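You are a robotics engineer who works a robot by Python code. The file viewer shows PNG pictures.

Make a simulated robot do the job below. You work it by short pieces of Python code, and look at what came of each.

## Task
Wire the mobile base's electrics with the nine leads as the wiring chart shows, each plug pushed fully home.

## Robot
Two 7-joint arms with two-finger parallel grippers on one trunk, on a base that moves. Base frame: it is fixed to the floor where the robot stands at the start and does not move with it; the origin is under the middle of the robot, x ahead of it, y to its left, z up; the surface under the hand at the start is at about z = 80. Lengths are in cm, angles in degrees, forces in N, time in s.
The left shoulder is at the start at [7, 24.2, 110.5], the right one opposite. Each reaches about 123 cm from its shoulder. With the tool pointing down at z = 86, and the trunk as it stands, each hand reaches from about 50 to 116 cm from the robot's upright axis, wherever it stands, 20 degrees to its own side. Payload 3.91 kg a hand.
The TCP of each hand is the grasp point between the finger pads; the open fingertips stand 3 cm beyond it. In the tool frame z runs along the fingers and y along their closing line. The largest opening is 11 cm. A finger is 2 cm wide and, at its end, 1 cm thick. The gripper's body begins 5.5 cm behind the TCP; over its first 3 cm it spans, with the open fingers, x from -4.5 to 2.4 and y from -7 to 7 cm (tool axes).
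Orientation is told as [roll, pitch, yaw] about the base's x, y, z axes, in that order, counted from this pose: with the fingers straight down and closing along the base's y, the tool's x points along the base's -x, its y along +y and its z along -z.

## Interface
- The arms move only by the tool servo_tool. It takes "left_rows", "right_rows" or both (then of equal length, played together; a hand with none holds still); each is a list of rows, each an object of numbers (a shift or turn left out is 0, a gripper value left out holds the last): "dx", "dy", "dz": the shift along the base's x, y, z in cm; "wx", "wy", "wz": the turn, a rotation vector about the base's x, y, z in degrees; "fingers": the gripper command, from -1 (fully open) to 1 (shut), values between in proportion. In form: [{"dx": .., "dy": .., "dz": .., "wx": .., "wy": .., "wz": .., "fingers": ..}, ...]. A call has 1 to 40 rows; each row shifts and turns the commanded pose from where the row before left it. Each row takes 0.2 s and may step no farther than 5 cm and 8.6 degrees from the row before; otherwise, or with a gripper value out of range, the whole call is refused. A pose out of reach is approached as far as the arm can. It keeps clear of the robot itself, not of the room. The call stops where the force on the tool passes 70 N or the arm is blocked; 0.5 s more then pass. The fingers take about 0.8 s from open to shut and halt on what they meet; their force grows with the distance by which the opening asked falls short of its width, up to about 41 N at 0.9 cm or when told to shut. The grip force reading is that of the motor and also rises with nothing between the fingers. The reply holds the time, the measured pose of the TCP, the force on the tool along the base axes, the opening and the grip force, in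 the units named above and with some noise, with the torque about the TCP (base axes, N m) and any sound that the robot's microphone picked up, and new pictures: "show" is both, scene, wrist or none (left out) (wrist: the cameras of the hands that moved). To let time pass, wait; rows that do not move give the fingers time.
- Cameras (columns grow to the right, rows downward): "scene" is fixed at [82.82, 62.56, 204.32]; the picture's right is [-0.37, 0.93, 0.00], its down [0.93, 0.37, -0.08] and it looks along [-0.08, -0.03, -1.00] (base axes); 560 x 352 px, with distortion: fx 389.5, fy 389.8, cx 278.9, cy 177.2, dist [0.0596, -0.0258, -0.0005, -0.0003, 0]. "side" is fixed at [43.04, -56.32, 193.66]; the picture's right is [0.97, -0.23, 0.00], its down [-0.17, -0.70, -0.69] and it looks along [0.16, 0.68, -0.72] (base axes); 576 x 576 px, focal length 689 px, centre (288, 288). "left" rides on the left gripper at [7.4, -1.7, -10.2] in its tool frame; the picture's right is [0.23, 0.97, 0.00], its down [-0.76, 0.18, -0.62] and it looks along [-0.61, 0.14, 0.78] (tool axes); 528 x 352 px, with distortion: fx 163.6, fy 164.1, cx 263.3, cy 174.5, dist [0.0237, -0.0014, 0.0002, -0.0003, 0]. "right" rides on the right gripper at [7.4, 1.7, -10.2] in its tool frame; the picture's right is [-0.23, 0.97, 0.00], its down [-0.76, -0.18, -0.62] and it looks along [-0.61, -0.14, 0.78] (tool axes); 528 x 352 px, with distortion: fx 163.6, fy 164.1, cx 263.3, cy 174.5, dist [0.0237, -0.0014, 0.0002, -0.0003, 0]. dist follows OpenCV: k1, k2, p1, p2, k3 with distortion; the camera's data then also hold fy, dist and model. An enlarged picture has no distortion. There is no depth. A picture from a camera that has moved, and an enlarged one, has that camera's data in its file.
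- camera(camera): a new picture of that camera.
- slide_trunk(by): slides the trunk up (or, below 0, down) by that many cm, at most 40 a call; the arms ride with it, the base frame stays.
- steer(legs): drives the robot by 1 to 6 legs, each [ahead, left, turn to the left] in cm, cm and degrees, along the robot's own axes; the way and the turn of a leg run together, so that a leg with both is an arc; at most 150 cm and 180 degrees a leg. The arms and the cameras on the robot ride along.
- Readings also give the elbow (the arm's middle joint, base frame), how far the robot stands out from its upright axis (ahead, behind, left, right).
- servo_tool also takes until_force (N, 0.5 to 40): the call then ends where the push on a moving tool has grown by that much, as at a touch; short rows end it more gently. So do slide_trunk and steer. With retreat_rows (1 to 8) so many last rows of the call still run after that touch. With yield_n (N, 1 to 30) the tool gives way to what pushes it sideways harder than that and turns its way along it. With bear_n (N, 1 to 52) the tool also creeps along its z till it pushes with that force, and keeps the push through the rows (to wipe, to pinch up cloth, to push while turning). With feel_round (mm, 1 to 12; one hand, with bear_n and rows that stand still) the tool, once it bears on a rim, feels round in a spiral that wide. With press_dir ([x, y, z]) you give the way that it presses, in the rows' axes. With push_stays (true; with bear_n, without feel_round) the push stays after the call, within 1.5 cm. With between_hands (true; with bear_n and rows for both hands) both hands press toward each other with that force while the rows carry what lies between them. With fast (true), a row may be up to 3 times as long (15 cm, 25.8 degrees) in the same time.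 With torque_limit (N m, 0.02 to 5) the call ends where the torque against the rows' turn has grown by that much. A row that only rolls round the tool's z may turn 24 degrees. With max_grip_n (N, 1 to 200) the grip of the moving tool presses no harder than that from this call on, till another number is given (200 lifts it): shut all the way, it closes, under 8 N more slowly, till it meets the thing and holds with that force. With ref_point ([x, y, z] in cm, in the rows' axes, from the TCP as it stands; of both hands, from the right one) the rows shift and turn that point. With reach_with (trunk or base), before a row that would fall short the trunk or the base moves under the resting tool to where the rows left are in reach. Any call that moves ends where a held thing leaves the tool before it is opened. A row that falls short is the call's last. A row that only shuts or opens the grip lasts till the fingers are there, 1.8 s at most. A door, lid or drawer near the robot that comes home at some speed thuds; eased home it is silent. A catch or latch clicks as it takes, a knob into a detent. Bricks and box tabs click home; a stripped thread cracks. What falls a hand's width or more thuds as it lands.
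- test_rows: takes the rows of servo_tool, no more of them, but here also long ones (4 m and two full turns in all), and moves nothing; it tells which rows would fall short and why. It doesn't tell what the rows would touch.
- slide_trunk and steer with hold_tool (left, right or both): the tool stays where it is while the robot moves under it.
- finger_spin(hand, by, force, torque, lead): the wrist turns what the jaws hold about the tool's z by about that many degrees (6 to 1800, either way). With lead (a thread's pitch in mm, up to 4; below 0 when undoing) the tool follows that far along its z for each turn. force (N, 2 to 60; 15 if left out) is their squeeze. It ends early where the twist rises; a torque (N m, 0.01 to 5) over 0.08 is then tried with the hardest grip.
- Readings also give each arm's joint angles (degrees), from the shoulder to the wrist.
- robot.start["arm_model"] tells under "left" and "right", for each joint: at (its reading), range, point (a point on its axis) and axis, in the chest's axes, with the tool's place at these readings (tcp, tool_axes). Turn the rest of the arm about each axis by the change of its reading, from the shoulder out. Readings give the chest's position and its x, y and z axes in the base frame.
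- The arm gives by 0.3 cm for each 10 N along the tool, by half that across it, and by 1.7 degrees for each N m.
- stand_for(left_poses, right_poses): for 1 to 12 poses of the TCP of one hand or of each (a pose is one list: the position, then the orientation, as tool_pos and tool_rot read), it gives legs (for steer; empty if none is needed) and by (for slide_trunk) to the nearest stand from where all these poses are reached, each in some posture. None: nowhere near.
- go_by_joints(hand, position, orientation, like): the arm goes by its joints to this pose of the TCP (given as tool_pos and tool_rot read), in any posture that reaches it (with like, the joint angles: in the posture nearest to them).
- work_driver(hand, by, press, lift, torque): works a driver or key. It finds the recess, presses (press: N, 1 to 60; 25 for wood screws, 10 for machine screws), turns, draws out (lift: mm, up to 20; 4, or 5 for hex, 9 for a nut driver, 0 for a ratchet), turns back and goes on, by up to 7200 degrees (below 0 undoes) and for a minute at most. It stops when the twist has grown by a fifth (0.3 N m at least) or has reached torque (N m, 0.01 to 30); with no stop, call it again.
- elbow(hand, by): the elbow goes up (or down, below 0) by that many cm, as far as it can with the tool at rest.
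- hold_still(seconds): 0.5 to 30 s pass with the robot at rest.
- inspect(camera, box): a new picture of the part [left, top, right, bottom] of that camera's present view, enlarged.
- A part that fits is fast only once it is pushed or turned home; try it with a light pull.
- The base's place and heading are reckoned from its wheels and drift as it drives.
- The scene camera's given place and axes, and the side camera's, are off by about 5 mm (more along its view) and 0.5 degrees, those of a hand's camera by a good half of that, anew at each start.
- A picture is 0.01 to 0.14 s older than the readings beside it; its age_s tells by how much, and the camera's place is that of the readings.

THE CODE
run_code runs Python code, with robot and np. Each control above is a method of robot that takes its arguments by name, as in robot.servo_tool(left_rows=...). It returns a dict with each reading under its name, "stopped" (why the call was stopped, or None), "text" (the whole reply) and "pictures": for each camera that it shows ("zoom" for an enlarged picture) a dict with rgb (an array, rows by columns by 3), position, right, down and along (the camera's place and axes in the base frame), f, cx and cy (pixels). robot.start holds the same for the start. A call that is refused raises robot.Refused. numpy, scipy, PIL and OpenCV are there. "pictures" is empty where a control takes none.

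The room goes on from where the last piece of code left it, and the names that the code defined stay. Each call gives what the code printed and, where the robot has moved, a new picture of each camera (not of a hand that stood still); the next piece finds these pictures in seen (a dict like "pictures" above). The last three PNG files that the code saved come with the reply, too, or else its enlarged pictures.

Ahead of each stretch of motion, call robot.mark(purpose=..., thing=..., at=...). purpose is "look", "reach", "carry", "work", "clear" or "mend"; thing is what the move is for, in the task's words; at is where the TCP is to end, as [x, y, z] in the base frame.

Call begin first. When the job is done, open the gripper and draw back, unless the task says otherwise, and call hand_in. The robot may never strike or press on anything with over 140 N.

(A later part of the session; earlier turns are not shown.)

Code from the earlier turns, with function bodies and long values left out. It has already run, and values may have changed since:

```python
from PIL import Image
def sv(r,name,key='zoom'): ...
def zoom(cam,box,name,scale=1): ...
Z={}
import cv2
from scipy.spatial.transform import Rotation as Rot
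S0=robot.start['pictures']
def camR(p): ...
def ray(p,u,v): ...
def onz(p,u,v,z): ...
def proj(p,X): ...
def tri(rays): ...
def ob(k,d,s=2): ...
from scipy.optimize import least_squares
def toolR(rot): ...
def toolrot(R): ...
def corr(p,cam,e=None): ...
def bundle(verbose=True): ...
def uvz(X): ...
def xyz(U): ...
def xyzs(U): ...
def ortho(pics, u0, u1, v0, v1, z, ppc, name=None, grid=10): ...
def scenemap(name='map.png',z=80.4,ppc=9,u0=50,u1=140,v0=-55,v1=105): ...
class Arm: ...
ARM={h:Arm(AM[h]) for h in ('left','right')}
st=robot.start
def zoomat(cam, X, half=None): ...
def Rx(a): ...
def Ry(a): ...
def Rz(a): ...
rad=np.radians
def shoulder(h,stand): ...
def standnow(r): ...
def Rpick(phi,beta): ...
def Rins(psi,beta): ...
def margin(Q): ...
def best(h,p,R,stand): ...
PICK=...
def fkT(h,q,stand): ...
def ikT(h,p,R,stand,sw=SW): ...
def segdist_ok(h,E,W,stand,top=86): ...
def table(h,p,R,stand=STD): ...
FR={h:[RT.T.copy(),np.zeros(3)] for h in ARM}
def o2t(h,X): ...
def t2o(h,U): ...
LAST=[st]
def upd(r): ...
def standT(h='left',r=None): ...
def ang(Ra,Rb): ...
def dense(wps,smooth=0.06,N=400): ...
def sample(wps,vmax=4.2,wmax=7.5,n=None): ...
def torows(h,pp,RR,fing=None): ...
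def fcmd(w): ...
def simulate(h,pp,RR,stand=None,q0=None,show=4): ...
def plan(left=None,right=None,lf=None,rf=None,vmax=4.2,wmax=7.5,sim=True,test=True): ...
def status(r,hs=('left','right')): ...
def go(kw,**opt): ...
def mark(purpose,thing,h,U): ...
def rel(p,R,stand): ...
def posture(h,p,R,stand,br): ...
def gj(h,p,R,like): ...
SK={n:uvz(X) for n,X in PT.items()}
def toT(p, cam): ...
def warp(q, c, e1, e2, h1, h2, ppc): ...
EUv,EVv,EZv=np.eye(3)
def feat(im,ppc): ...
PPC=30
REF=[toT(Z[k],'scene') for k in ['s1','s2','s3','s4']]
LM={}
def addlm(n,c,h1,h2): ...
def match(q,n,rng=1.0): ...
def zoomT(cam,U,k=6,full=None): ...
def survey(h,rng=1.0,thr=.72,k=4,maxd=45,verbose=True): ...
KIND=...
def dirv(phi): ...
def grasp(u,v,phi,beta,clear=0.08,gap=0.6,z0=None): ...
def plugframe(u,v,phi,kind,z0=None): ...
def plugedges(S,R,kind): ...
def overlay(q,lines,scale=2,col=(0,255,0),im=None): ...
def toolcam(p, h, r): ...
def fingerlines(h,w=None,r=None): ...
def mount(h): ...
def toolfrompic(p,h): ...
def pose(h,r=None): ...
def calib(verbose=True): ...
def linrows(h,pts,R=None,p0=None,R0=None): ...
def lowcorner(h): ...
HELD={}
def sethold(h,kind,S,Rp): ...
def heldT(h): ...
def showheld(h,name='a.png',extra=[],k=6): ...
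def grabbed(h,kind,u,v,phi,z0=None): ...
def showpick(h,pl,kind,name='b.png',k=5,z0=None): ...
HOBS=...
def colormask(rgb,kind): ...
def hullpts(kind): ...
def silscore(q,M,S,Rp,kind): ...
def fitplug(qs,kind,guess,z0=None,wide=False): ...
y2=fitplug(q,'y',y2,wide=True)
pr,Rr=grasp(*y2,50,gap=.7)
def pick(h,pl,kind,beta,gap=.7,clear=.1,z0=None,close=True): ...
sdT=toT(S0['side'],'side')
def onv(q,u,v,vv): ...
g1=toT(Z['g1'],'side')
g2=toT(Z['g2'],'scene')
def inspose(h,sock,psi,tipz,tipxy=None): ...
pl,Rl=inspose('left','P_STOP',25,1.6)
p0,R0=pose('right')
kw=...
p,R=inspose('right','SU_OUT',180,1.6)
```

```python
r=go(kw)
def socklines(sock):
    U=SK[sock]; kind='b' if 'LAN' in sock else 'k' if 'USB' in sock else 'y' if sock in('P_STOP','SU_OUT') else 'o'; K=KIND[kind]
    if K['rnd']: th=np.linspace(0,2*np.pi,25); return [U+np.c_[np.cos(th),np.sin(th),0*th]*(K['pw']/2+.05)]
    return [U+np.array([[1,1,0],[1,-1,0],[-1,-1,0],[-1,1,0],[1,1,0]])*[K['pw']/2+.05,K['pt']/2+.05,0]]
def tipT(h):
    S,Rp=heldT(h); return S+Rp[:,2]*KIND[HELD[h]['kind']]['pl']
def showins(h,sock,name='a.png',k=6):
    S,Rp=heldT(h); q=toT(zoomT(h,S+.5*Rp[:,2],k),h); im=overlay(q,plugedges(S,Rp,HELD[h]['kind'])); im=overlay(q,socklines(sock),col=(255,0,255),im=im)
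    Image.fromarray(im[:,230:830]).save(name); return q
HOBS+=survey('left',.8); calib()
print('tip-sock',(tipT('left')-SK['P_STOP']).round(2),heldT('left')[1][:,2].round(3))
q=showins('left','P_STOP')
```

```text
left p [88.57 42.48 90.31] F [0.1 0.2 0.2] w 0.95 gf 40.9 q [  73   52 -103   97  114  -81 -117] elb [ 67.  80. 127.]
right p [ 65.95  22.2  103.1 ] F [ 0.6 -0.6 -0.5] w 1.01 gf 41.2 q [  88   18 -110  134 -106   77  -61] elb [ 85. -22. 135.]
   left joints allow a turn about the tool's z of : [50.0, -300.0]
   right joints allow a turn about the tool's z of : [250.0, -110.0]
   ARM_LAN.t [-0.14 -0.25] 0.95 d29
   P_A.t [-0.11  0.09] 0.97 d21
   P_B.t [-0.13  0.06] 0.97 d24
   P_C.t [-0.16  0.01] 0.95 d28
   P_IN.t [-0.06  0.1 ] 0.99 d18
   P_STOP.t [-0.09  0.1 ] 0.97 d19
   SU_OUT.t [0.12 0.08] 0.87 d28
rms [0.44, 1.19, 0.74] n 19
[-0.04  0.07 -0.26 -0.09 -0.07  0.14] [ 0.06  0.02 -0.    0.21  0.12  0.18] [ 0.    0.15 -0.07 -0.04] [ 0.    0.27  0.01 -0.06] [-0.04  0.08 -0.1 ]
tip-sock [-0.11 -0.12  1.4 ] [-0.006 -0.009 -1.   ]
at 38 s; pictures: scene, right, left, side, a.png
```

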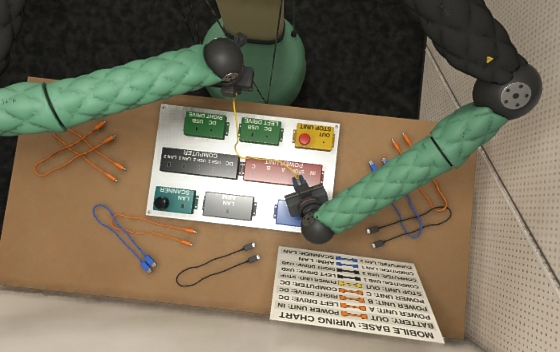

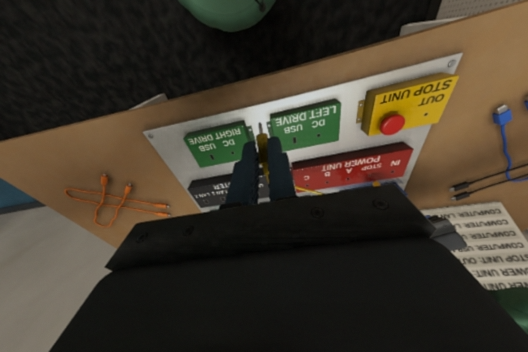

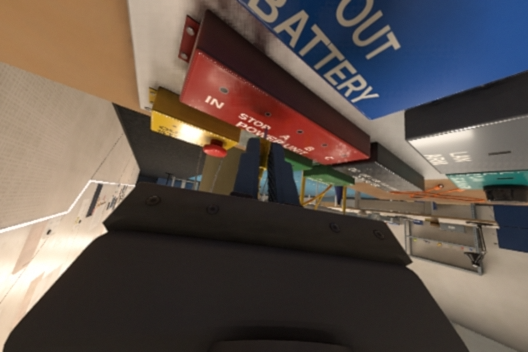

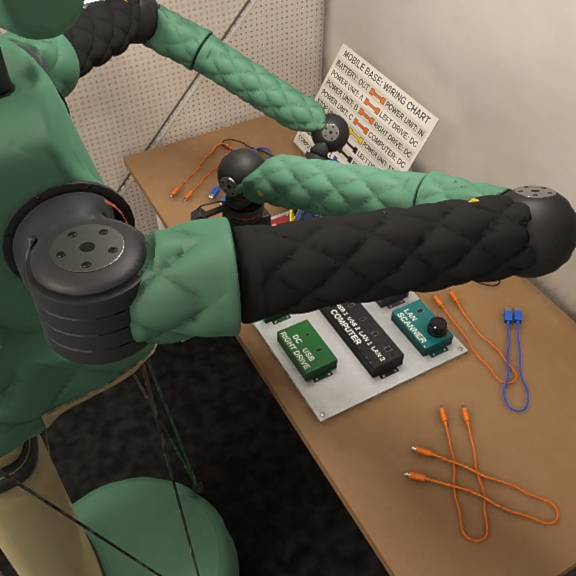

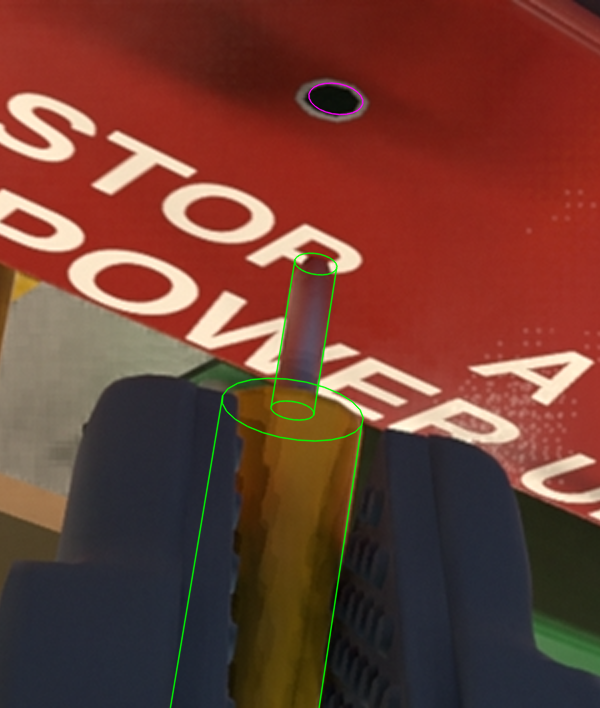

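```python
def force(h,r=None): return FR[h][0]@np.array((r or LAST[0])[h+'_force'])
def tiprep(h,sock,r=None):
    e=tipT(h)-SK[sock]; print('tip-sock',e.round(2),'seat gap %.2f'%(e[2]+KIND[HELD[h]['kind']]['pl']),'F',force(h).round(1),'w',LAST[0][h+'_gripper_width'])
def extra(r):
    for k in r:
        if k not in st and k!='pictures' and 'joints allow' not in k: print('  ',k,':',r[k])
    if r.get('stopped'): print('  STOP:',r['stopped'][:200])
mark('work','yellow plug into POWER UNIT: STOP','left',inspose('left','P_STOP',25,-1.3)[0])
p,R=inspose('left','P_STOP',25,0)
r=upd(robot.servo_tool(left_rows=linrows('left',[p+[0,0,z] for z in(1.0,.6,.4)],R))); tiprep('left','P_STOP')
e=tipT('left')-SK['P_STOP']; p0,R0=pose('left')
r=upd(robot.servo_tool(left_rows=linrows('left',[p+[0,0,z] for z in np.arange(.3,-1.7,-.15)],R),until_force=7)); tiprep('left','P_STOP'); extra(r)
q=showins('left','P_STOP')
```

```text
tip-sock [-0.    0.04  0.48] seat gap 1.78 F [-0.4  0.9  0.2] w 0.95
tip-sock [ 0.1  -0.13  0.13] seat gap 1.43 F [-0.7 -0.1  0.4] w 0.95
   stopped in row 7 (left hand) : the force on the tool changed by as much as was asked; the commanded pose now lies on the row's line, as far along as the tool got
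  STOP: stopped in row 7 (left hand): the force on the tool changed by as much as was asked; the commanded pose now lies on the row's line, as far along as the tool got
at 41 s; pictures: scene, left, side, a.png
```

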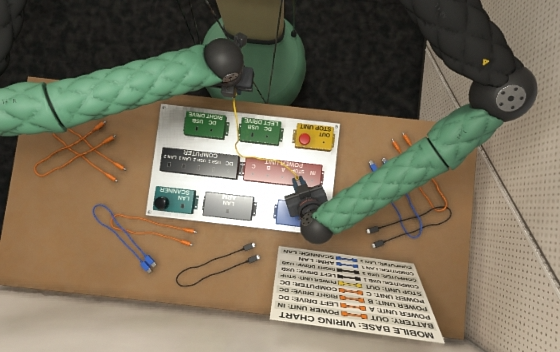

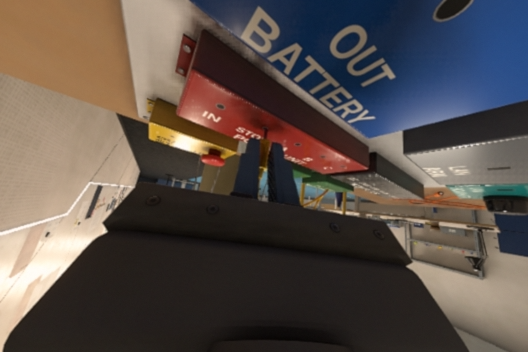

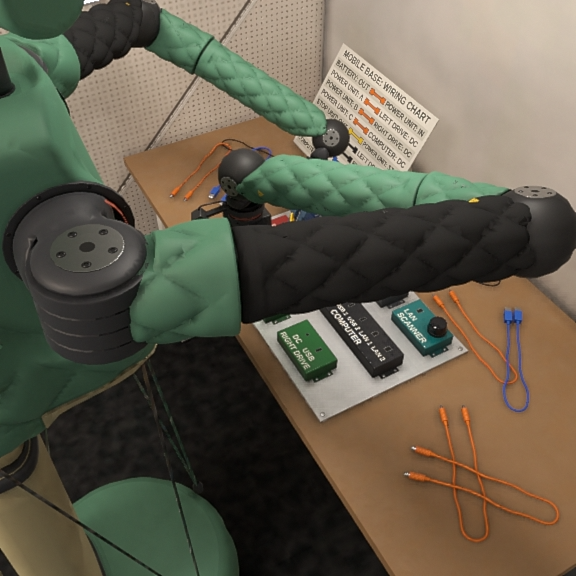

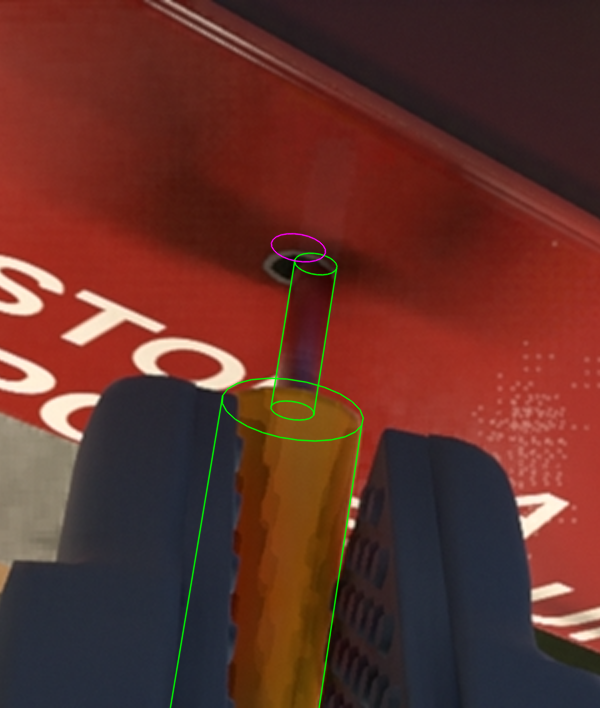

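```python
def skind(sock): return 'b' if 'LAN' in sock else 'k' if 'USB' in sock else 'y' if sock in('P_STOP','SU_OUT') else 'o'
# socket sizes, from the clean scene enlargements
tl=[]
for n in ['SU_OUT','LD_DC','LD_USB','SC_LAN']:
    for q in REF:
        im,ok=warp(q,SK[n],EUv,EVv,1,1,100)
        if ok.all(): tl.append(im);break
im=np.hstack(tl); Image.fromarray(cv2.resize(im,None,fx=1.5,fy=1.5)).save('a.png')
for n in ['SU_OUT','LD_DC','LD_USB','SC_LAN']:
    g=tl[['SU_OUT','LD_DC','LD_USB','SC_LAN'].index(n)][...,2].astype(float); a=g[:,97:103].mean(1); b=g[97:103].mean(0)
    print(n,[(100-np.argmax(x[20:100])-20.5,np.argmax(x[100:180])+.5) for x in(a,b)])
o=survey('left',.6,k=5)
print(LAST[0]['left_tool_pos'],t2o('left',pose('left')[0]).round(2))
```

```text
SU_OUT [(np.float64(27.5), np.float64(27.5)), (np.float64(26.5), np.float64(25.5))]
LD_DC [(np.float64(37.5), np.float64(38.5)), (np.float64(36.5), np.float64(35.5))]
LD_USB [(np.float64(70.5), np.float64(69.5)), (np.float64(33.5), np.float64(31.5))]
SC_LAN [(np.float64(68.5), np.float64(69.5)), (np.float64(48.5), np.float64(50.5))]
   P_B.t [-0.27 -0.37] 0.96 d24
   P_C.t [-0.26 -0.46] 0.96 d27
   P_IN.t [-0.28 -0.1 ] 0.97 d17
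   P_STOP.t [-0.28 -0.19] 0.82 d19
   SU_OUT.t [-0.4  -0.05] 0.83 d28
[74.59, 64.2, 88.97] [74.56 64.09 89.09]
at 41 s; pictures: a.png
```

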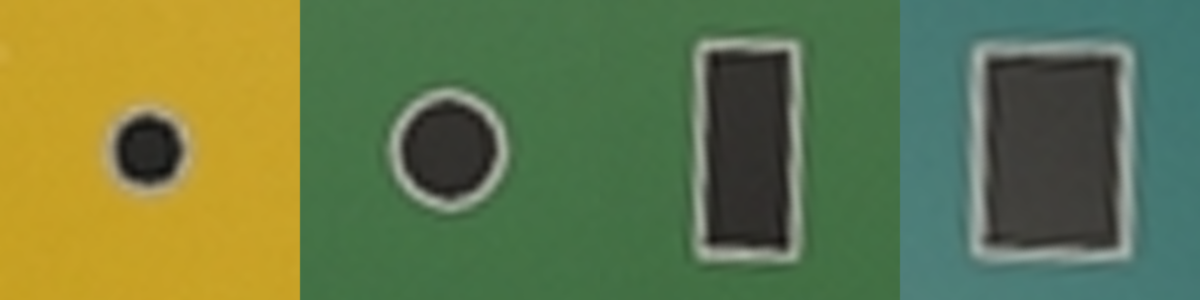

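```python
def socktemplate(kind):
    h1,h2={'y':(.5,.5),'o':(.6,.6),'k':(.9,.6),'b':(.9,.7)}[kind]; ss=PPC*6
    a=h1-(np.arange(int(round(2*h1*ss)))+.5)/ss; b=h2-(np.arange(int(round(2*h2*ss)))+.5)/ss; A,B=np.meshgrid(a,b,indexing='ij')
    d={'y':np.hypot(A,B)-.265,'o':np.hypot(A,B)-.365,'k':np.maximum(abs(A)-.70,abs(B)-.325),'b':np.maximum(abs(A)-.69,abs(B)-.49)}[kind]
    T=np.where(abs(d)<.04,1.,np.where(d<0,0,.15)).astype(np.float32); T=cv2.resize(T,(T.shape[1]//6,T.shape[0]//6),interpolation=cv2.INTER_AREA)
    return h1,h2,cv2.GaussianBlur(T,(0,0),1.0)
SOCKS=[n for n in SK if '_' in n]
for n in SOCKS:
    h1,h2,T=socktemplate(skind(n)); LM[n]=(SK[n].copy(),h1,h2,T,None)
def match(q,n,rng=1.0):
    c,h1,h2,T,im0=LM[n]; im,ok=warp(q,c,EUv,EVv,h1+rng,h2+rng,PPC)
    k=int(rng*PPC*.6)
    if not ok[k:-k,k:-k].all(): return None
    F=feat(im,PPC) if im0 is not None else cv2.GaussianBlur(im.min(2).astype(np.float32),(0,0),.7)
    S=cv2.matchTemplate(F,T,cv2.TM_CCOEFF_NORMED); i,j=np.unravel_index(S.argmax(),S.shape)
    if not(0<i<S.shape[0]-1 and 0<j<S.shape[1]-1): return None
    di=.5*(S[i-1,j]-S[i+1,j])/(S[i-1,j]-2*S[i,j]+S[i+1,j]); dj=.5*(S[i,j-1]-S[i,j+1])/(S[i,j-1]-2*S[i,j]+S[i,j+1])
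    d=np.array([-(i+di-(S.shape[0]-1)/2)/PPC,-(j+dj-(S.shape[1]-1)/2)/PPC,0]); return d,S[i,j]
# true tool pose = reported pose + a small correction found from the marks (per time step)
FIX={}
def keynow(h): return (h,LAST[0]['clock'],id(LAST[0]))
_toT=toT
def applyfix(q,p0,x):
    q=dict(q); D=Rot.from_rotvec(rad(x[3:])).as_matrix(); q['position']=p0+x[:3]+D@(q['position']-p0)
    for k in('right','down','along'): q[k]=D@q[k]
    return q
_pose=pose
def toT(p,cam,fix=True):
    q=_toT(p,cam)
    if fix and cam in ARM and keynow(cam) in FIX: q=applyfix(q,_pose(cam)[0],FIX[keynow(cam)])
    return q
def pose(h,r=None):
    p,R=_pose(h); x=FIX.get(keynow(h))
    return (p,R) if x is None else (p+x[:3],Rot.from_rotvec(rad(x[3:])).as_matrix()@R)
def localize(h,verbose=True,thr=.75,keep=True):
    FIX.pop(keynow(h),None); o=survey(h,.7,thr,k=5,verbose=False,maxd=40); p0,R0=_pose(h)
    pr=o2t(h,LAST[0][h+'_tool_pos'])-p0; rr=np.degrees(Rot.from_matrix(FR[h][0]@toolR(LAST[0][h+'_tool_rot'])@R0.T).as_rotvec())
    qs=[_toT(x[1],h) for x in o]
    def res(x): return np.array([proj(applyfix(q,p0,x),LM[b[2]][0])[0]-[b[3],b[4]] for q,b in zip(qs,o)]).reshape(-1,2)
    f=lambda x:np.r_[res(x).ravel()/.7,(x[:3]-pr/2)/.1,(x[3:]-rr/2)/.15]
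    s=least_squares(f,np.zeros(6),loss='soft_l1'); FIX[keynow(h)]=s.x
    if keep: HOBS.extend(o)
    if verbose: print('loc',h,s.x.round(2),'reading',pr.round(2),' '.join('%s:%.1f'%(b[2],np.hypot(*e)) for b,e in zip(o,res(s.x))))
    return o
localize('left'); tiprep('left','P_STOP'); q=showins('left','P_STOP')
```

```text
loc left [-0.    0.03 -0.19 -0.    0.24 -0.01] reading [ 0.06  0.1  -0.12] P_B.t:0.7 P_C.t:0.6 P_IN.t:0.7 P_STOP.t:0.7 SU_OUT.t:0.1 P_A:0.7 P_B:0.7 P_C:0.3 P_IN:0.9
tip-sock [ 0.08 -0.09 -0.06] seat gap 1.24 F [-0.7 -0.1  0.4] w 0.95
at 41 s; pictures: a.png
```

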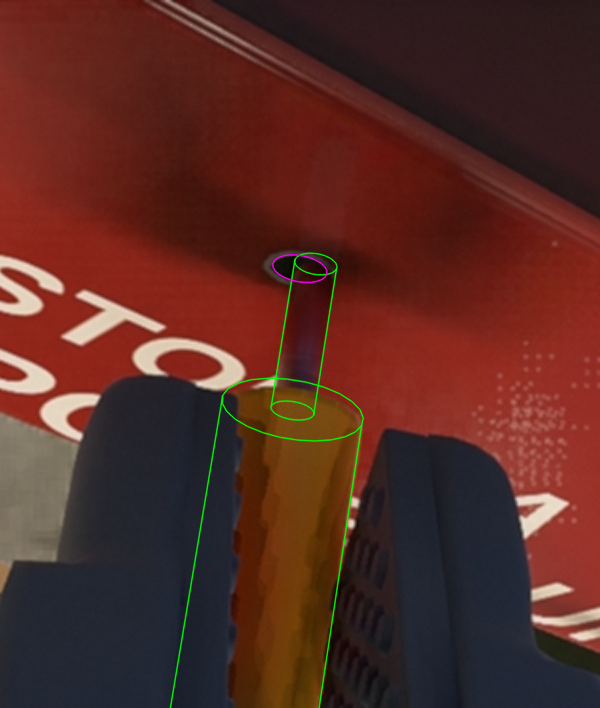

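```python
def relrows(h,ds):
    A=FR[h][0].T; return [dict(zip(('dx','dy','dz'),map(float,A@np.array(d,float)))) for d in ds]
rows=relrows('left',[(-.09,.12,.05),(0,0,0)]+[(0,0,-.15)]*11)
r=upd(robot.servo_tool(left_rows=rows,until_force=7)); localize('left'); tiprep('left','P_STOP'); extra(r)
q=showins('left','P_STOP')
```

```text
loc left [ 0.05 -0.04 -0.09 -0.01  0.13 -0.01] reading [-0.05  0.14 -0.13] P_B.t:1.2 P_IN.t:1.2 P_A:0.5 P_B:0.4 P_IN:0.7
tip-sock [ 0.02  0.02 -0.83] seat gap 0.47 F [-0.4  0.6 -1.8] w 0.95
   stopped in row 10 (left hand) : the force on the tool changed by as much as was asked; the commanded pose now lies on the row's line, as far along as the tool got
  STOP: stopped in row 10 (left hand): the force on the tool changed by as much as was asked; the commanded pose now lies on the row's line, as far along as the tool got
at 43 s; pictures: scene, left, side, a.png
```

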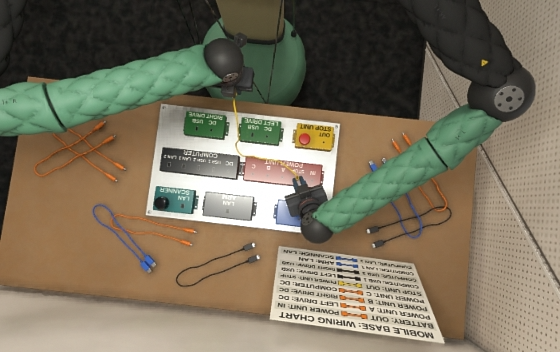

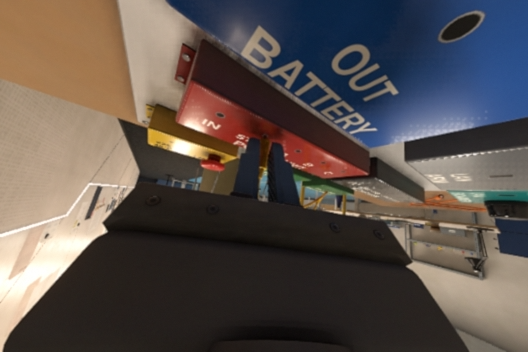

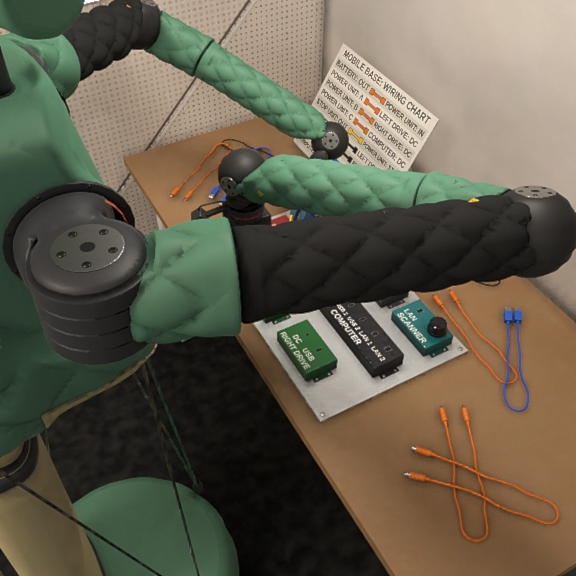

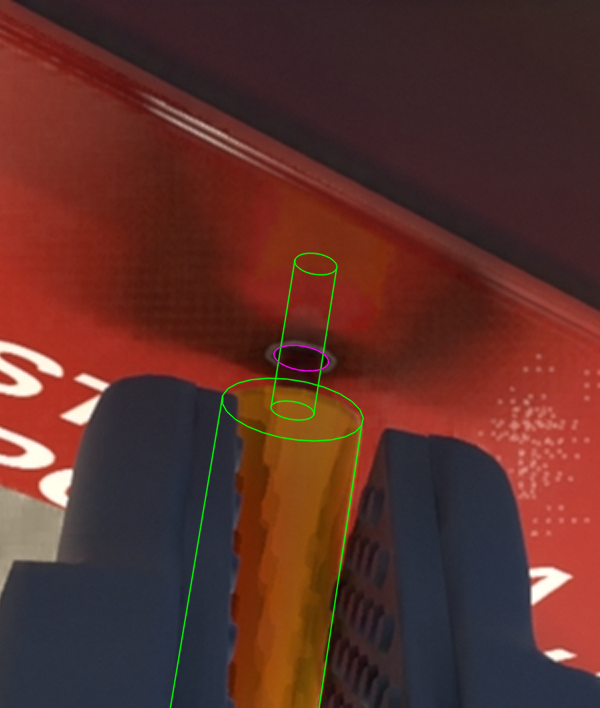

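```python
r=upd(robot.servo_tool(left_rows=relrows('left',[(0,0,-.12)]*10),until_force=22)); localize('left'); tiprep('left','P_STOP'); extra(r)
q=showins('left','P_STOP')
```

```text
loc left [-0.   -0.04  0.03 -0.07  0.1  -0.12] reading [ 0.05 -0.03 -0.07] P_IN.t:0.9 P_A:0.1 P_B:0.3 P_IN:0.9
tip-sock [ 0.04  0.03 -1.35] seat gap -0.05 F [-0.5  3.1 14.8] w 0.95
   heard : snap
at 46 s; pictures: scene, left, side, a.png
```

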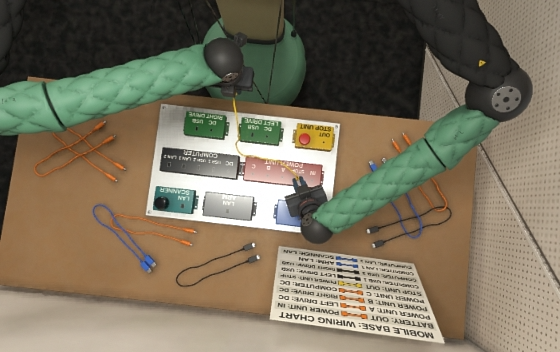

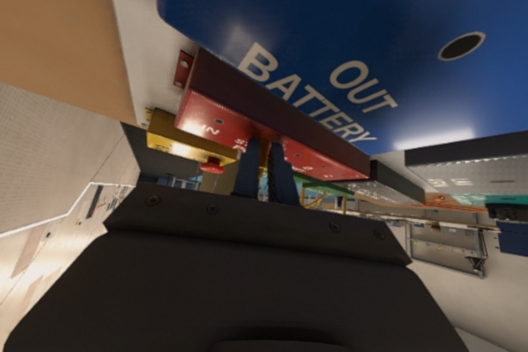

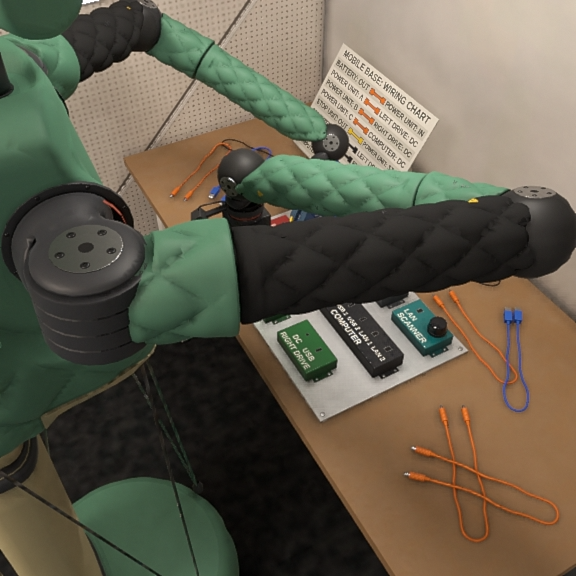

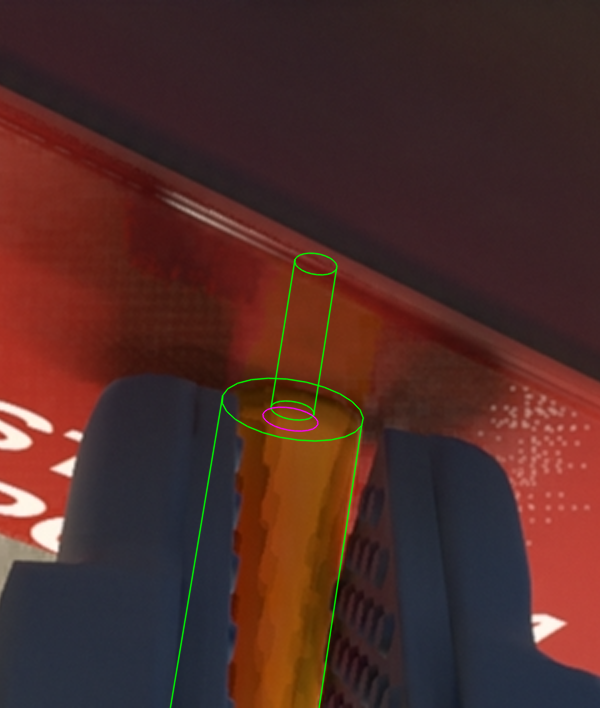

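```python
r=upd(robot.servo_tool(left_rows=relrows('left',[(0,0,.25),(0,0,.25),(0,0,.15),(0,0,0),(0,0,0)]))); localize('left'); tiprep('left','P_STOP'); extra(r)
```

```text
loc left [ 0.02  0.03 -0.06  0.01  0.17 -0.11] reading [ 0.09  0.05 -0.15] P_B.t:1.2 P_IN.t:1.5 P_A:0.4 P_B:0.4 P_IN:0.7
tip-sock [ 0.03  0.03 -1.35] seat gap -0.05 F [ 2.1  1.6 -0.9] w 0.95
   left_mean force : [1.93, 1.45, 0.27]
   right_mean force : [0.08, -0.55, -0.48]
at 47 s; pictures: scene, side, 195_zoom.png, 196_zoom.png, 197_zoom.png
```

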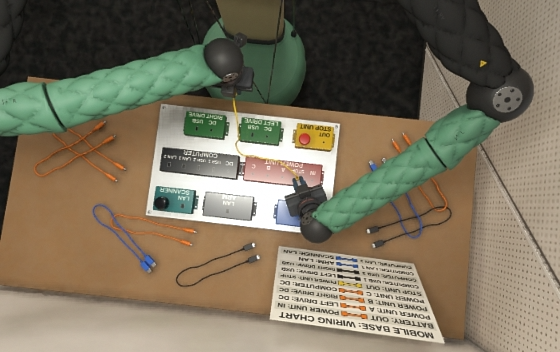

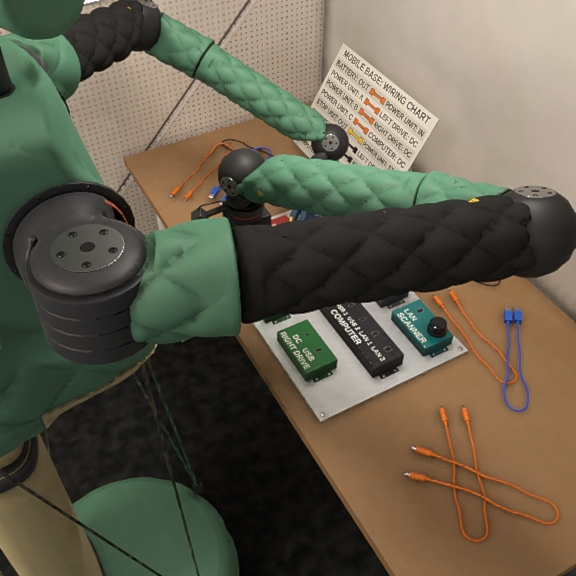

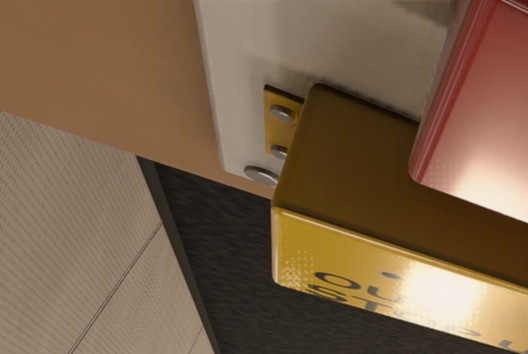

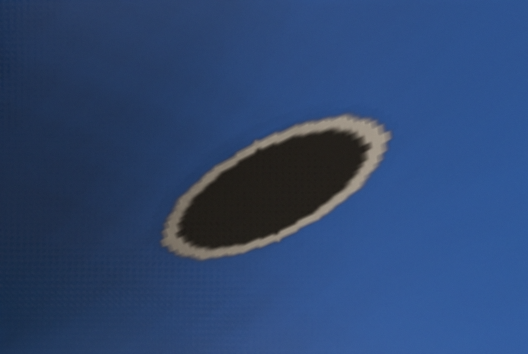

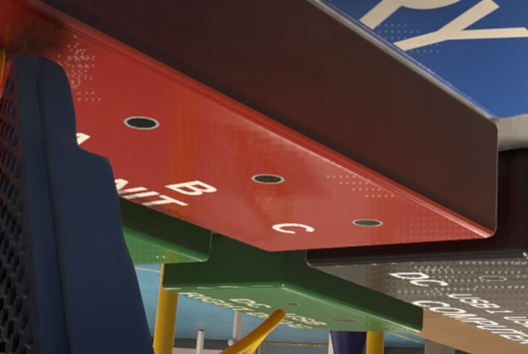

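```python
def blank(): Image.new('RGB',(8,8)).save('z.png')
def mforce(h,r): return FR[h][0]@np.array(r.get(h+'_mean force',r[h+'_force']))
r=upd(robot.servo_tool(left_rows=relrows('left',[(0,0,.15),(0,0,0),(0,0,0),(0,0,0)]))); localize('left'); tiprep('left','P_STOP'); extra(r); print(mforce('left',r))
pO,RO=grasp(68.9,73.95,-144,55)
print(table('left',pO+[0,0,4],RO,standT()))
for psi in (150,165,180,195,210): print(psi,table('right',*inspose('right','SU_OUT',psi,1.),standT('right')))
blank()
```

```text
loc left [ 0.04  0.04 -0.12  0.06  0.19 -0.15] reading [ 0.02  0.11 -0.17] P_B.t:1.0 P_IN.t:1.3 P_A:0.6 P_B:0.4 P_IN:0.7
tip-sock [ 0.02  0.03 -1.35] seat gap -0.05 F [ 3.2  1.4 -4.6] w 0.95
   left_mean force : [3.08, 1.33, -4.7]
   right_mean force : [0.3, 0.08, -0.31]
[ 3.32191604  0.46922686 -4.7       ]
 | m 22 sw-108 [-136..92 n16] [  78    1  123   86 -123  -93  -46] | m 22 sw-108 [-136..92 n16] [ 78   1 123  86  57  93 134]
150  | m  5 sw -84 [-88..-84 n2] [  67  -17 -111   90   43 -109  141] | m  5 sw -84 [-88..-84 n2] [  67  -17 -111   90 -137  109  -39]
165  | m  9 sw -84 [-100..-20 n11] [  67  -14 -111   95   36 -104  130] | m  9 sw -84 [-100..-20 n11] [  67  -14 -111   95 -144  104  -50]
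180  | m 14 sw -76 [-108..-20 n17] [  62   -8 -107  100   23 -100  113] | m 12 sw -84 [-108..-20 n11] [  67  -10 -112  100 -151   98  -61]
195  | m 20 sw -64 [-116..-16 n20] [  53   -2 -100  104   12  -94   92] | m 12 sw -96 [-116..-80 n10] [  76  -10 -118  104 -149   85  -64]
210  | m 25 sw -52 [-124..-16 n22] [ 43   3 -91 107   7 -85  69] | m 12 sw-104 [-124..-84 n11] [  81   -9 -123  107 -152   72  -70]
at 48 s; pictures: scene, side, z.png
```

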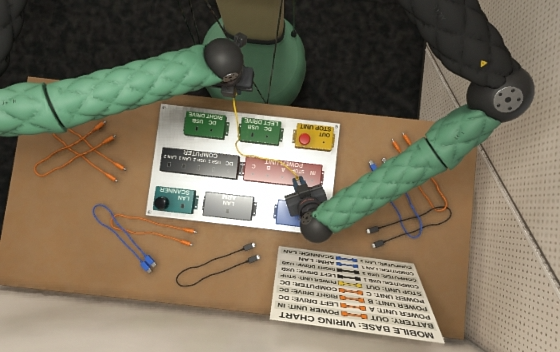

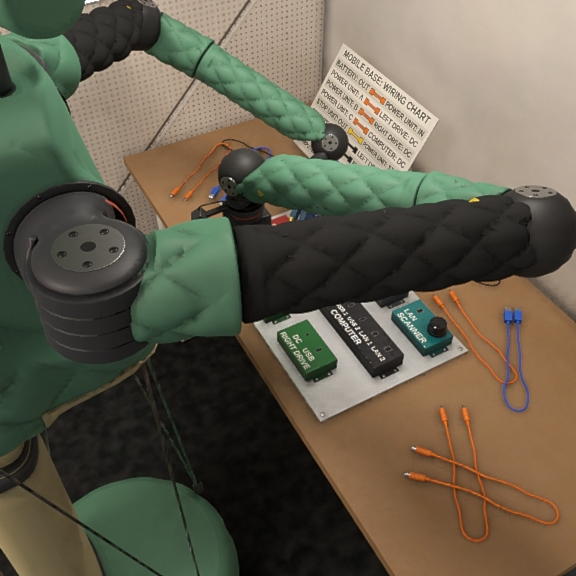

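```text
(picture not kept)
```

```python
def release(h,thing,back=7,w=3.0,ease=.15,up=1.0):
    p,R=pose(h); d=-R[:,2]*back+np.array([0,0,up]); mark('clear',thing,h,p+d)
    rows=relrows(h,[(0,0,-ease),(0,0,0)]+[d*f for f in(.1,.2,.3,.25,.15)]); rows[1]['fingers']=fcmd(w)
    r=robot.servo_tool(**{h+'_rows':rows}); status(r,[h]); HELD.pop(h,None); return r
r=release('left','yellow plug')
p0,R0=pose('left'); pr,Rr=inspose('right','SU_OUT',188,1.0)
for via in ([95,62,104],):
    kw=plan(left=[(via,Rpick(-60,15)),(pO+[3,2,14],Rpick(-135,48)),(pO+[0,0,3.5],RO)],right=[([66,36,98],Rins(185,70)),(pr+[-1,-1,5],Rr),(pr,Rr)])
Z['t']=zoom('scene',[215,70,345,200],'a.png',1.5)
```

```text
left p [92.64 44.48 93.99] F [-0.6  0.7 -0.9] w 2.98 gf 0.1 q [  75   52 -100   94  115  -86 -118] elb [ 68.  79. 128.]
   left joints allow a turn about the tool's z of : [50.0, -310.0]
  left 0 [  75   50 -101   90  116  -87 -120] elb [ 68  78 128] m28 
  left 4 [  80   55 -102   96  106  -84 -136] elb [ 65  81 132] m31 
  left 8 [  85   62 -103  104   94  -75 -159] elb [ 61  85 135] m13 
  left 12 [ 131   33 -179  107  -28   21  -44] elb [ 69  68 165] m-32 JUMP 136
  left 13 [ 125   57 -157  107  -71   39  -23] elb [ 59  84 153] m-9 JUMP 42
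  left 16 [ 106   75 -128  104  -75   55  -53] elb [ 49  91 141] m19 
  left 20 [ 103   81 -126   99  -60   69  -97] elb [ 43  92 138] m20 
  left 24 [ 100   82 -131   93  -53   85 -130] elb [ 42  92 138] m16 
  left 28 [  80   75 -124   87  -52   88 -146] elb [ 49  90 133] m23 
  left 29 [  80   73 -126   86  -51   88 -148] elb [ 50  90 133] m20 
  right 0 [  88   18 -110  132 -105   77  -64] elb [ 84 -23 135] m12 
  right 4 [  87   13 -111  129 -111   78  -61] elb [ 85 -18 134] m14 
  right 8 [  86    6 -112  126 -117   81  -58] elb [ 85 -12 133] m17 
  right 12 [  84    0 -113  122 -124   84  -56] elb [ 85  -6 131] m21 
  right 16 [  82   -5 -114  118 -131   89  -56] elb [ 84  -2 129] m18 
  right 20 [  76   -7 -112  113 -142   95  -61] elb [ 83   0 124] m16 
  right 24 [  76  -10 -114  107 -146   93  -62] elb [ 82   3 124] m12 
  right 28 [  73  -11 -116  103 -149   90  -62] elb [ 81   4 121] m12 
  right 29 [  73  -11 -116  102 -149   90  -62] elb [ 81   4 121] m12 
rows 29
test: left hand would fall short: row 11, 12, 13, 14, 15, 16, 17, 18, 19, 20, 21, 22, 23, 24, 25, 26, 27, 28, 29 (row 11: joint 7 at its end (1 is at the shoulder); short by 1.4 cm and 7.0 degrees; another posture of the arm reaches the last pose; with reach_with the robot looks for a place from which the rows are in reach)
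at 50 s; pictures: scene, left, side, a.png
```

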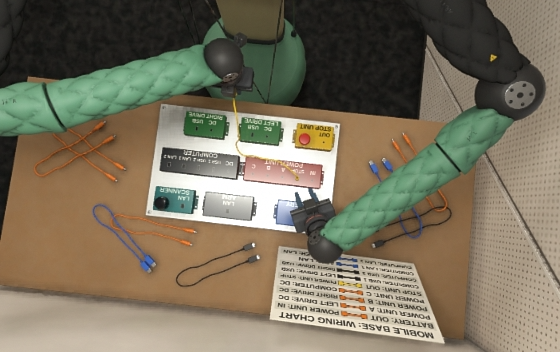

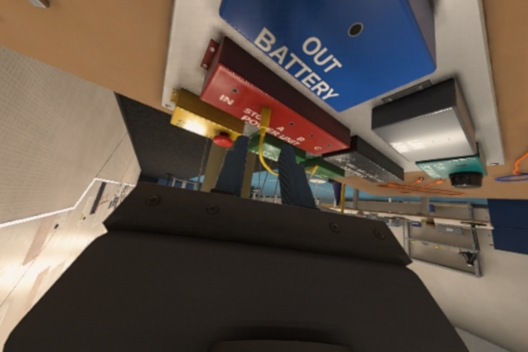

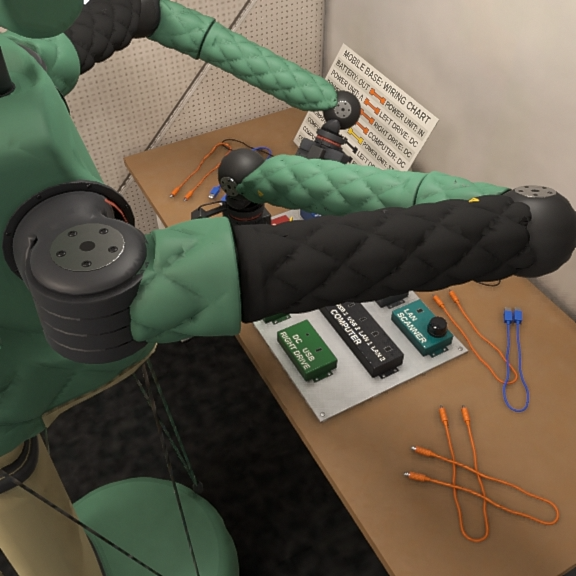

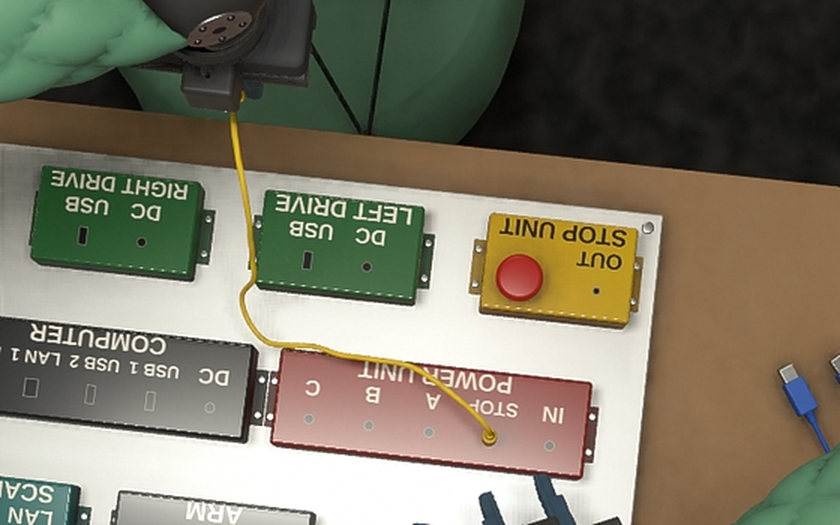

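```python
print('light',onv(sdT,5,22,103),onv(sdT,105,3,103))
s=standT(); s[3]=148.5
p0,R0=pose('left')
W=[(p0+[0,0,10.5],R0),(np.array([88,58,106.]),Rpick(95,-12)),(np.array([78,72,100.]),Rpick(170,25)),(pO+[0,0,9],RO),(pO+[0,0,3.5],RO)]
simulate('left',*sample(W),s)
simulate('right',*sample([pose('right'),(np.array([66,36,98]),Rins(185,70)),(pr+[-1,-1,5],Rr),(pr,Rr)]),s)
for h,ps in [('left',['oL1','bL1','kL2']),('right',['kF1','oF1','bR1','oA1','oB1'])]:
    for n in ps:
        u,v,ph=PICK[n]; print(' ',n,table(h,np.array([u,v,82.5]),Rpick(ph,55),s))
for n in ['P_A','LD_DC','RD_USB','C_LAN2']: print(n,table('right',SK[n]+[0,0,4],Rins(90,55),s))
blank()
```

```text
light [ 44.02769128 103.         120.75686254] [ 68.05823571 103.         120.12476268]
  left 0 [  75   50 -101   90  116  -87 -120] elb [ 68  78 138] m28 
  left 4 [  76   58 -100   98  109  -75  -99] elb [ 62  83 140] m39 
  left 8 [ 75  67 -98 107  96 -65 -70] elb [ 55  88 142] m37 
  left 12 [ 68  75 -92 112  82 -63 -39] elb [ 48  90 142] m31 
  left 16 [ 60  77 -85 112  76 -73 -12] elb [ 45  91 141] m31 
  left 20 [ 51  76 -78 107  78 -86  10] elb [ 45  91 139] m29 
  left 24 [ 45  75 -74  99  89 -94  26] elb [ 45  90 137] m21 
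  left 28 [ 47  74 -82  87 112 -95  35] elb [ 45  90 137] m20 
  left 32 [ 40  68 -82  75 117 -93  32] elb [ 47  88 131] m22 
  right 0 [  81   17 -117  126 -115   72  -65] elb [ 83 -22 139] m17 
  right 4 [  78   -1 -121  116 -131   79  -55] elb [ 84  -6 136] m22 
  right 8 [  71  -13 -123   98 -150   85  -57] elb [ 80   6 130] m9 
  right 10 [  69  -14 -125   94 -152   83  -57] elb [ 79   6 128] m9 
  oL1  | m 32 sw 128 [-124..144 n30] [  55   66 -109   75  126  -83   28] | m 23 sw 116 [-124..144 n30] [  38   67  -83   75  -64   89 -148]
  bL1  | m 30 sw 124 [-128..144 n30] [  59   58 -110   68  131  -84   31] | m 26 sw 116 [-128..144 n30] [  51   59  -96   68  -56   88 -146]
  kL2  | m 52 sw  64 [-128..148 n62] [ 23  43 -27  55 111 -63  84] | m 52 sw  68 [-128..148 n60] [ 24  44 -32  55 -65  61 -97]
  kF1  | m 12 sw -96 [-104..148 n44] [  59   -7 -104   15  150  -74   62] | m 12 sw-124 [-132..148 n45] [  62   -8 -132   15   -1   73 -122]
  oF1  | m 49 sw -68 [-136..32 n38] [ 42  27 -67  65 111 -45  97] | m 51 sw -88 [-136..32 n43] [ 53  29 -90  65 -45  36 -92]
  bR1  | m 52 sw -76 [-136..136 n45] [ 45  30 -72  61 111 -21 117] | m 54 sw -92 [-136..136 n48] [ 54  31 -90  61 -40  14 -79]
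  oA1  | m 41 sw-100 [-136..128 n30] [ 43  54 -84  82 123 -74  58] | m 45 sw-108 [-140..128 n31] [  51   54  -97   82  -50   69 -125]
  oB1  | m 51 sw -84 [-136..128 n34] [ 17  54 -54  93 111 -28 104] | m 51 sw-108 [-128..124 n34] [  46   58  -95   93  -19   15 -113]
P_A  | m  3 sw -68 [] [  54   -7  -94   66   49 -112  168] | m 12 sw -88 [-119..-72 n13] [  64   -9 -109   66 -113  102   -6]
LD_DC  | m  5 sw-116 [-128..-104 n7] [  79  -13 -133   87   89  -83 -167] | m 17 sw -96 [-128..-76 n14] [  69   -5 -120   87 -105   97   11]
RD_USB  | m  7 sw-119 [-124..-108 n5] [  82    8 -138  106   76  -80 -164] | m 21 sw-104 [-124..-80 n12] [  73   16 -125  106 -113   93   12]
C_LAN2  | m  6 sw -80 [-84..-76 n3] [  54   29  -94   97   45 -108  164] | m 24 sw-108 [-128..-76 n14] [  75   22 -123   97 -115   90   -4]
at 50 s; pictures: z.png
```

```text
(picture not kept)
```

```python
pr,Rr=inspose('right','SU_OUT',188,1.0)
mark('carry','yellow lead to STOP UNIT: OUT','right',pr)
kw=plan(right=[([65,37,99],Rins(185,70)),(pr+[-1,-1,5],Rr),(pr,Rr)],sim=False)
r=go(kw); localize('right'); tiprep('right','SU_OUT'); q=showins('right','SU_OUT')
```

```text
rows 11
test: every row is in reach
right p [72.29 48.12 90.41] F [ 0.3  0.4 -1.4] w 1.01 gf 40.9 q [  81  -15 -122  105 -143   87  -52] elb [ 83.   8. 128.]
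   right joints allow a turn about the tool's z of : [250.0, -130.0]
loc right [ 0.13 -0.23 -0.2  -0.13 -0.11  0.14] reading [0.12 0.04 0.01] LD_DC.t:0.8 P_A.t:0.5 P_B.t:0.3 P_STOP.t:0.6 SU_OUT.t:0.2 LD_DC:1.3 P_B:0.8 SU_OUT:1.2
tip-sock [ 0.08 -0.22  0.99] seat gap 2.29 F [ 0.3  0.4 -1.4] w 1.01
at 52 s; pictures: scene, right, side, a.png
```

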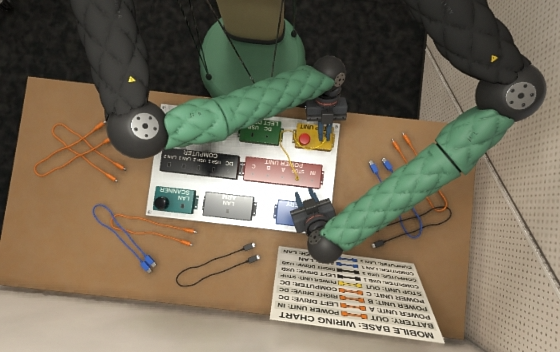

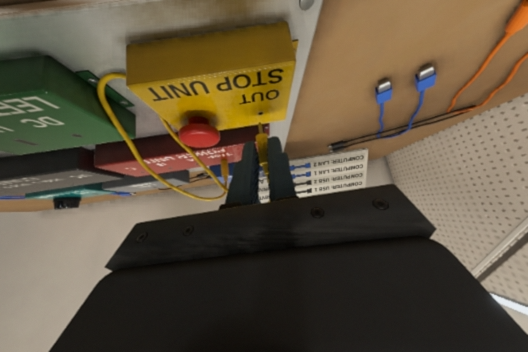

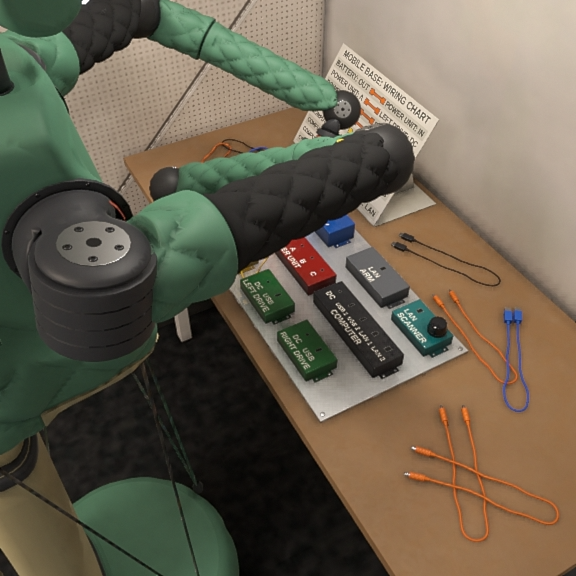

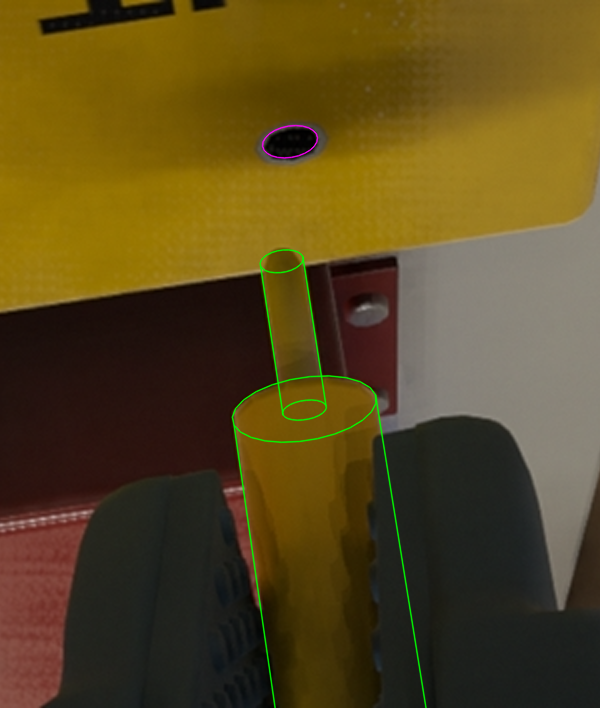

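```python
BIAS={'left':np.zeros(2),'right':np.zeros(2)}  # along the lean, across it
def enter(h,sock,psi,depth=.5,off=(0,0)):
    b=BIAS[h][0]*dirv(psi)+BIAS[h][1]*dirv(psi+90)
    p,R=inspose(h,sock,psi,0,b[:2]+np.array(off)); z0=tipT(h)[2]-SK[sock][2]
    zs=([max(.35,z0-.35),max(.3,z0-.6)] if z0>.5 else [max(z0,.1),max(z0,.1)])
    while zs[-1]>.45: zs.append(max(.3,zs[-1]-.3))
    zs+=list(np.arange(zs[-1]-.15,-depth-.01,-.15))
    r=upd(robot.servo_tool(**{h+'_rows':linrows(h,[p+[0,0,z] for z in zs],R)},until_force=5)); localize(h,False); tiprep(h,sock); extra(r)
    return (tipT(h)-SK[sock])[2]<-.3
def home(h,sock,over=.7,lim=24):
    gap=(tipT(h)-SK[sock])[2]+KIND[HELD[h]['kind']]['pl']; n=int(np.ceil((gap+over)/.16))
    r=upd(robot.servo_tool(**{h+'_rows':relrows(h,[(0,0,-(gap+over)/n)]*n+[(0,0,0)]*2)},until_force=lim)); localize(h,False); tiprep(h,sock); extra(r)
    return r
def tug(h,sock,r,want=3.0):
    Fz=mforce(h,r)[2]; z0=tipT(h)[2]; up=max(Fz,0)/23+want/30
    r=upd(robot.servo_tool(**{h+'_rows':relrows(h,[(0,0,up*.45),(0,0,up*.35),(0,0,up*.2)]+[(0,0,0)]*3)})); localize(h,False); F=mforce(h,r)
    print('tug: F',F.round(1),'rose %.2f'%(tipT(h)[2]-z0),r.get('heard')); return F[2],tipT(h)[2]-z0
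def extra(r):
    for k in r:
        if k not in st and k!='pictures' and 'joints allow' not in k and 'stopped in' not in k and 'mean force' not in k: print('  ',k,':',r[k])
    if r.get('stopped'): print('  STOP:',r['stopped'][:110])
mark('work','yellow plug into STOP UNIT: OUT','right',inspose('right','SU_OUT',188,-1.3)[0])
if enter('right','SU_OUT',188):
    r=home('right','SU_OUT')
    if r.get('heard'): tug('right','SU_OUT',r)
q=showins('right','SU_OUT')
```

```text
tip-sock [-0.02 -0.04 -0.05] seat gap 1.25 F [ 0.3  1.3 -0.1] w 1.01
  STOP: stopped in row 7 (right hand): the force on the tool changed by as much as was asked; the commanded pose now l
at 54 s; pictures: scene, right, side, a.png
```

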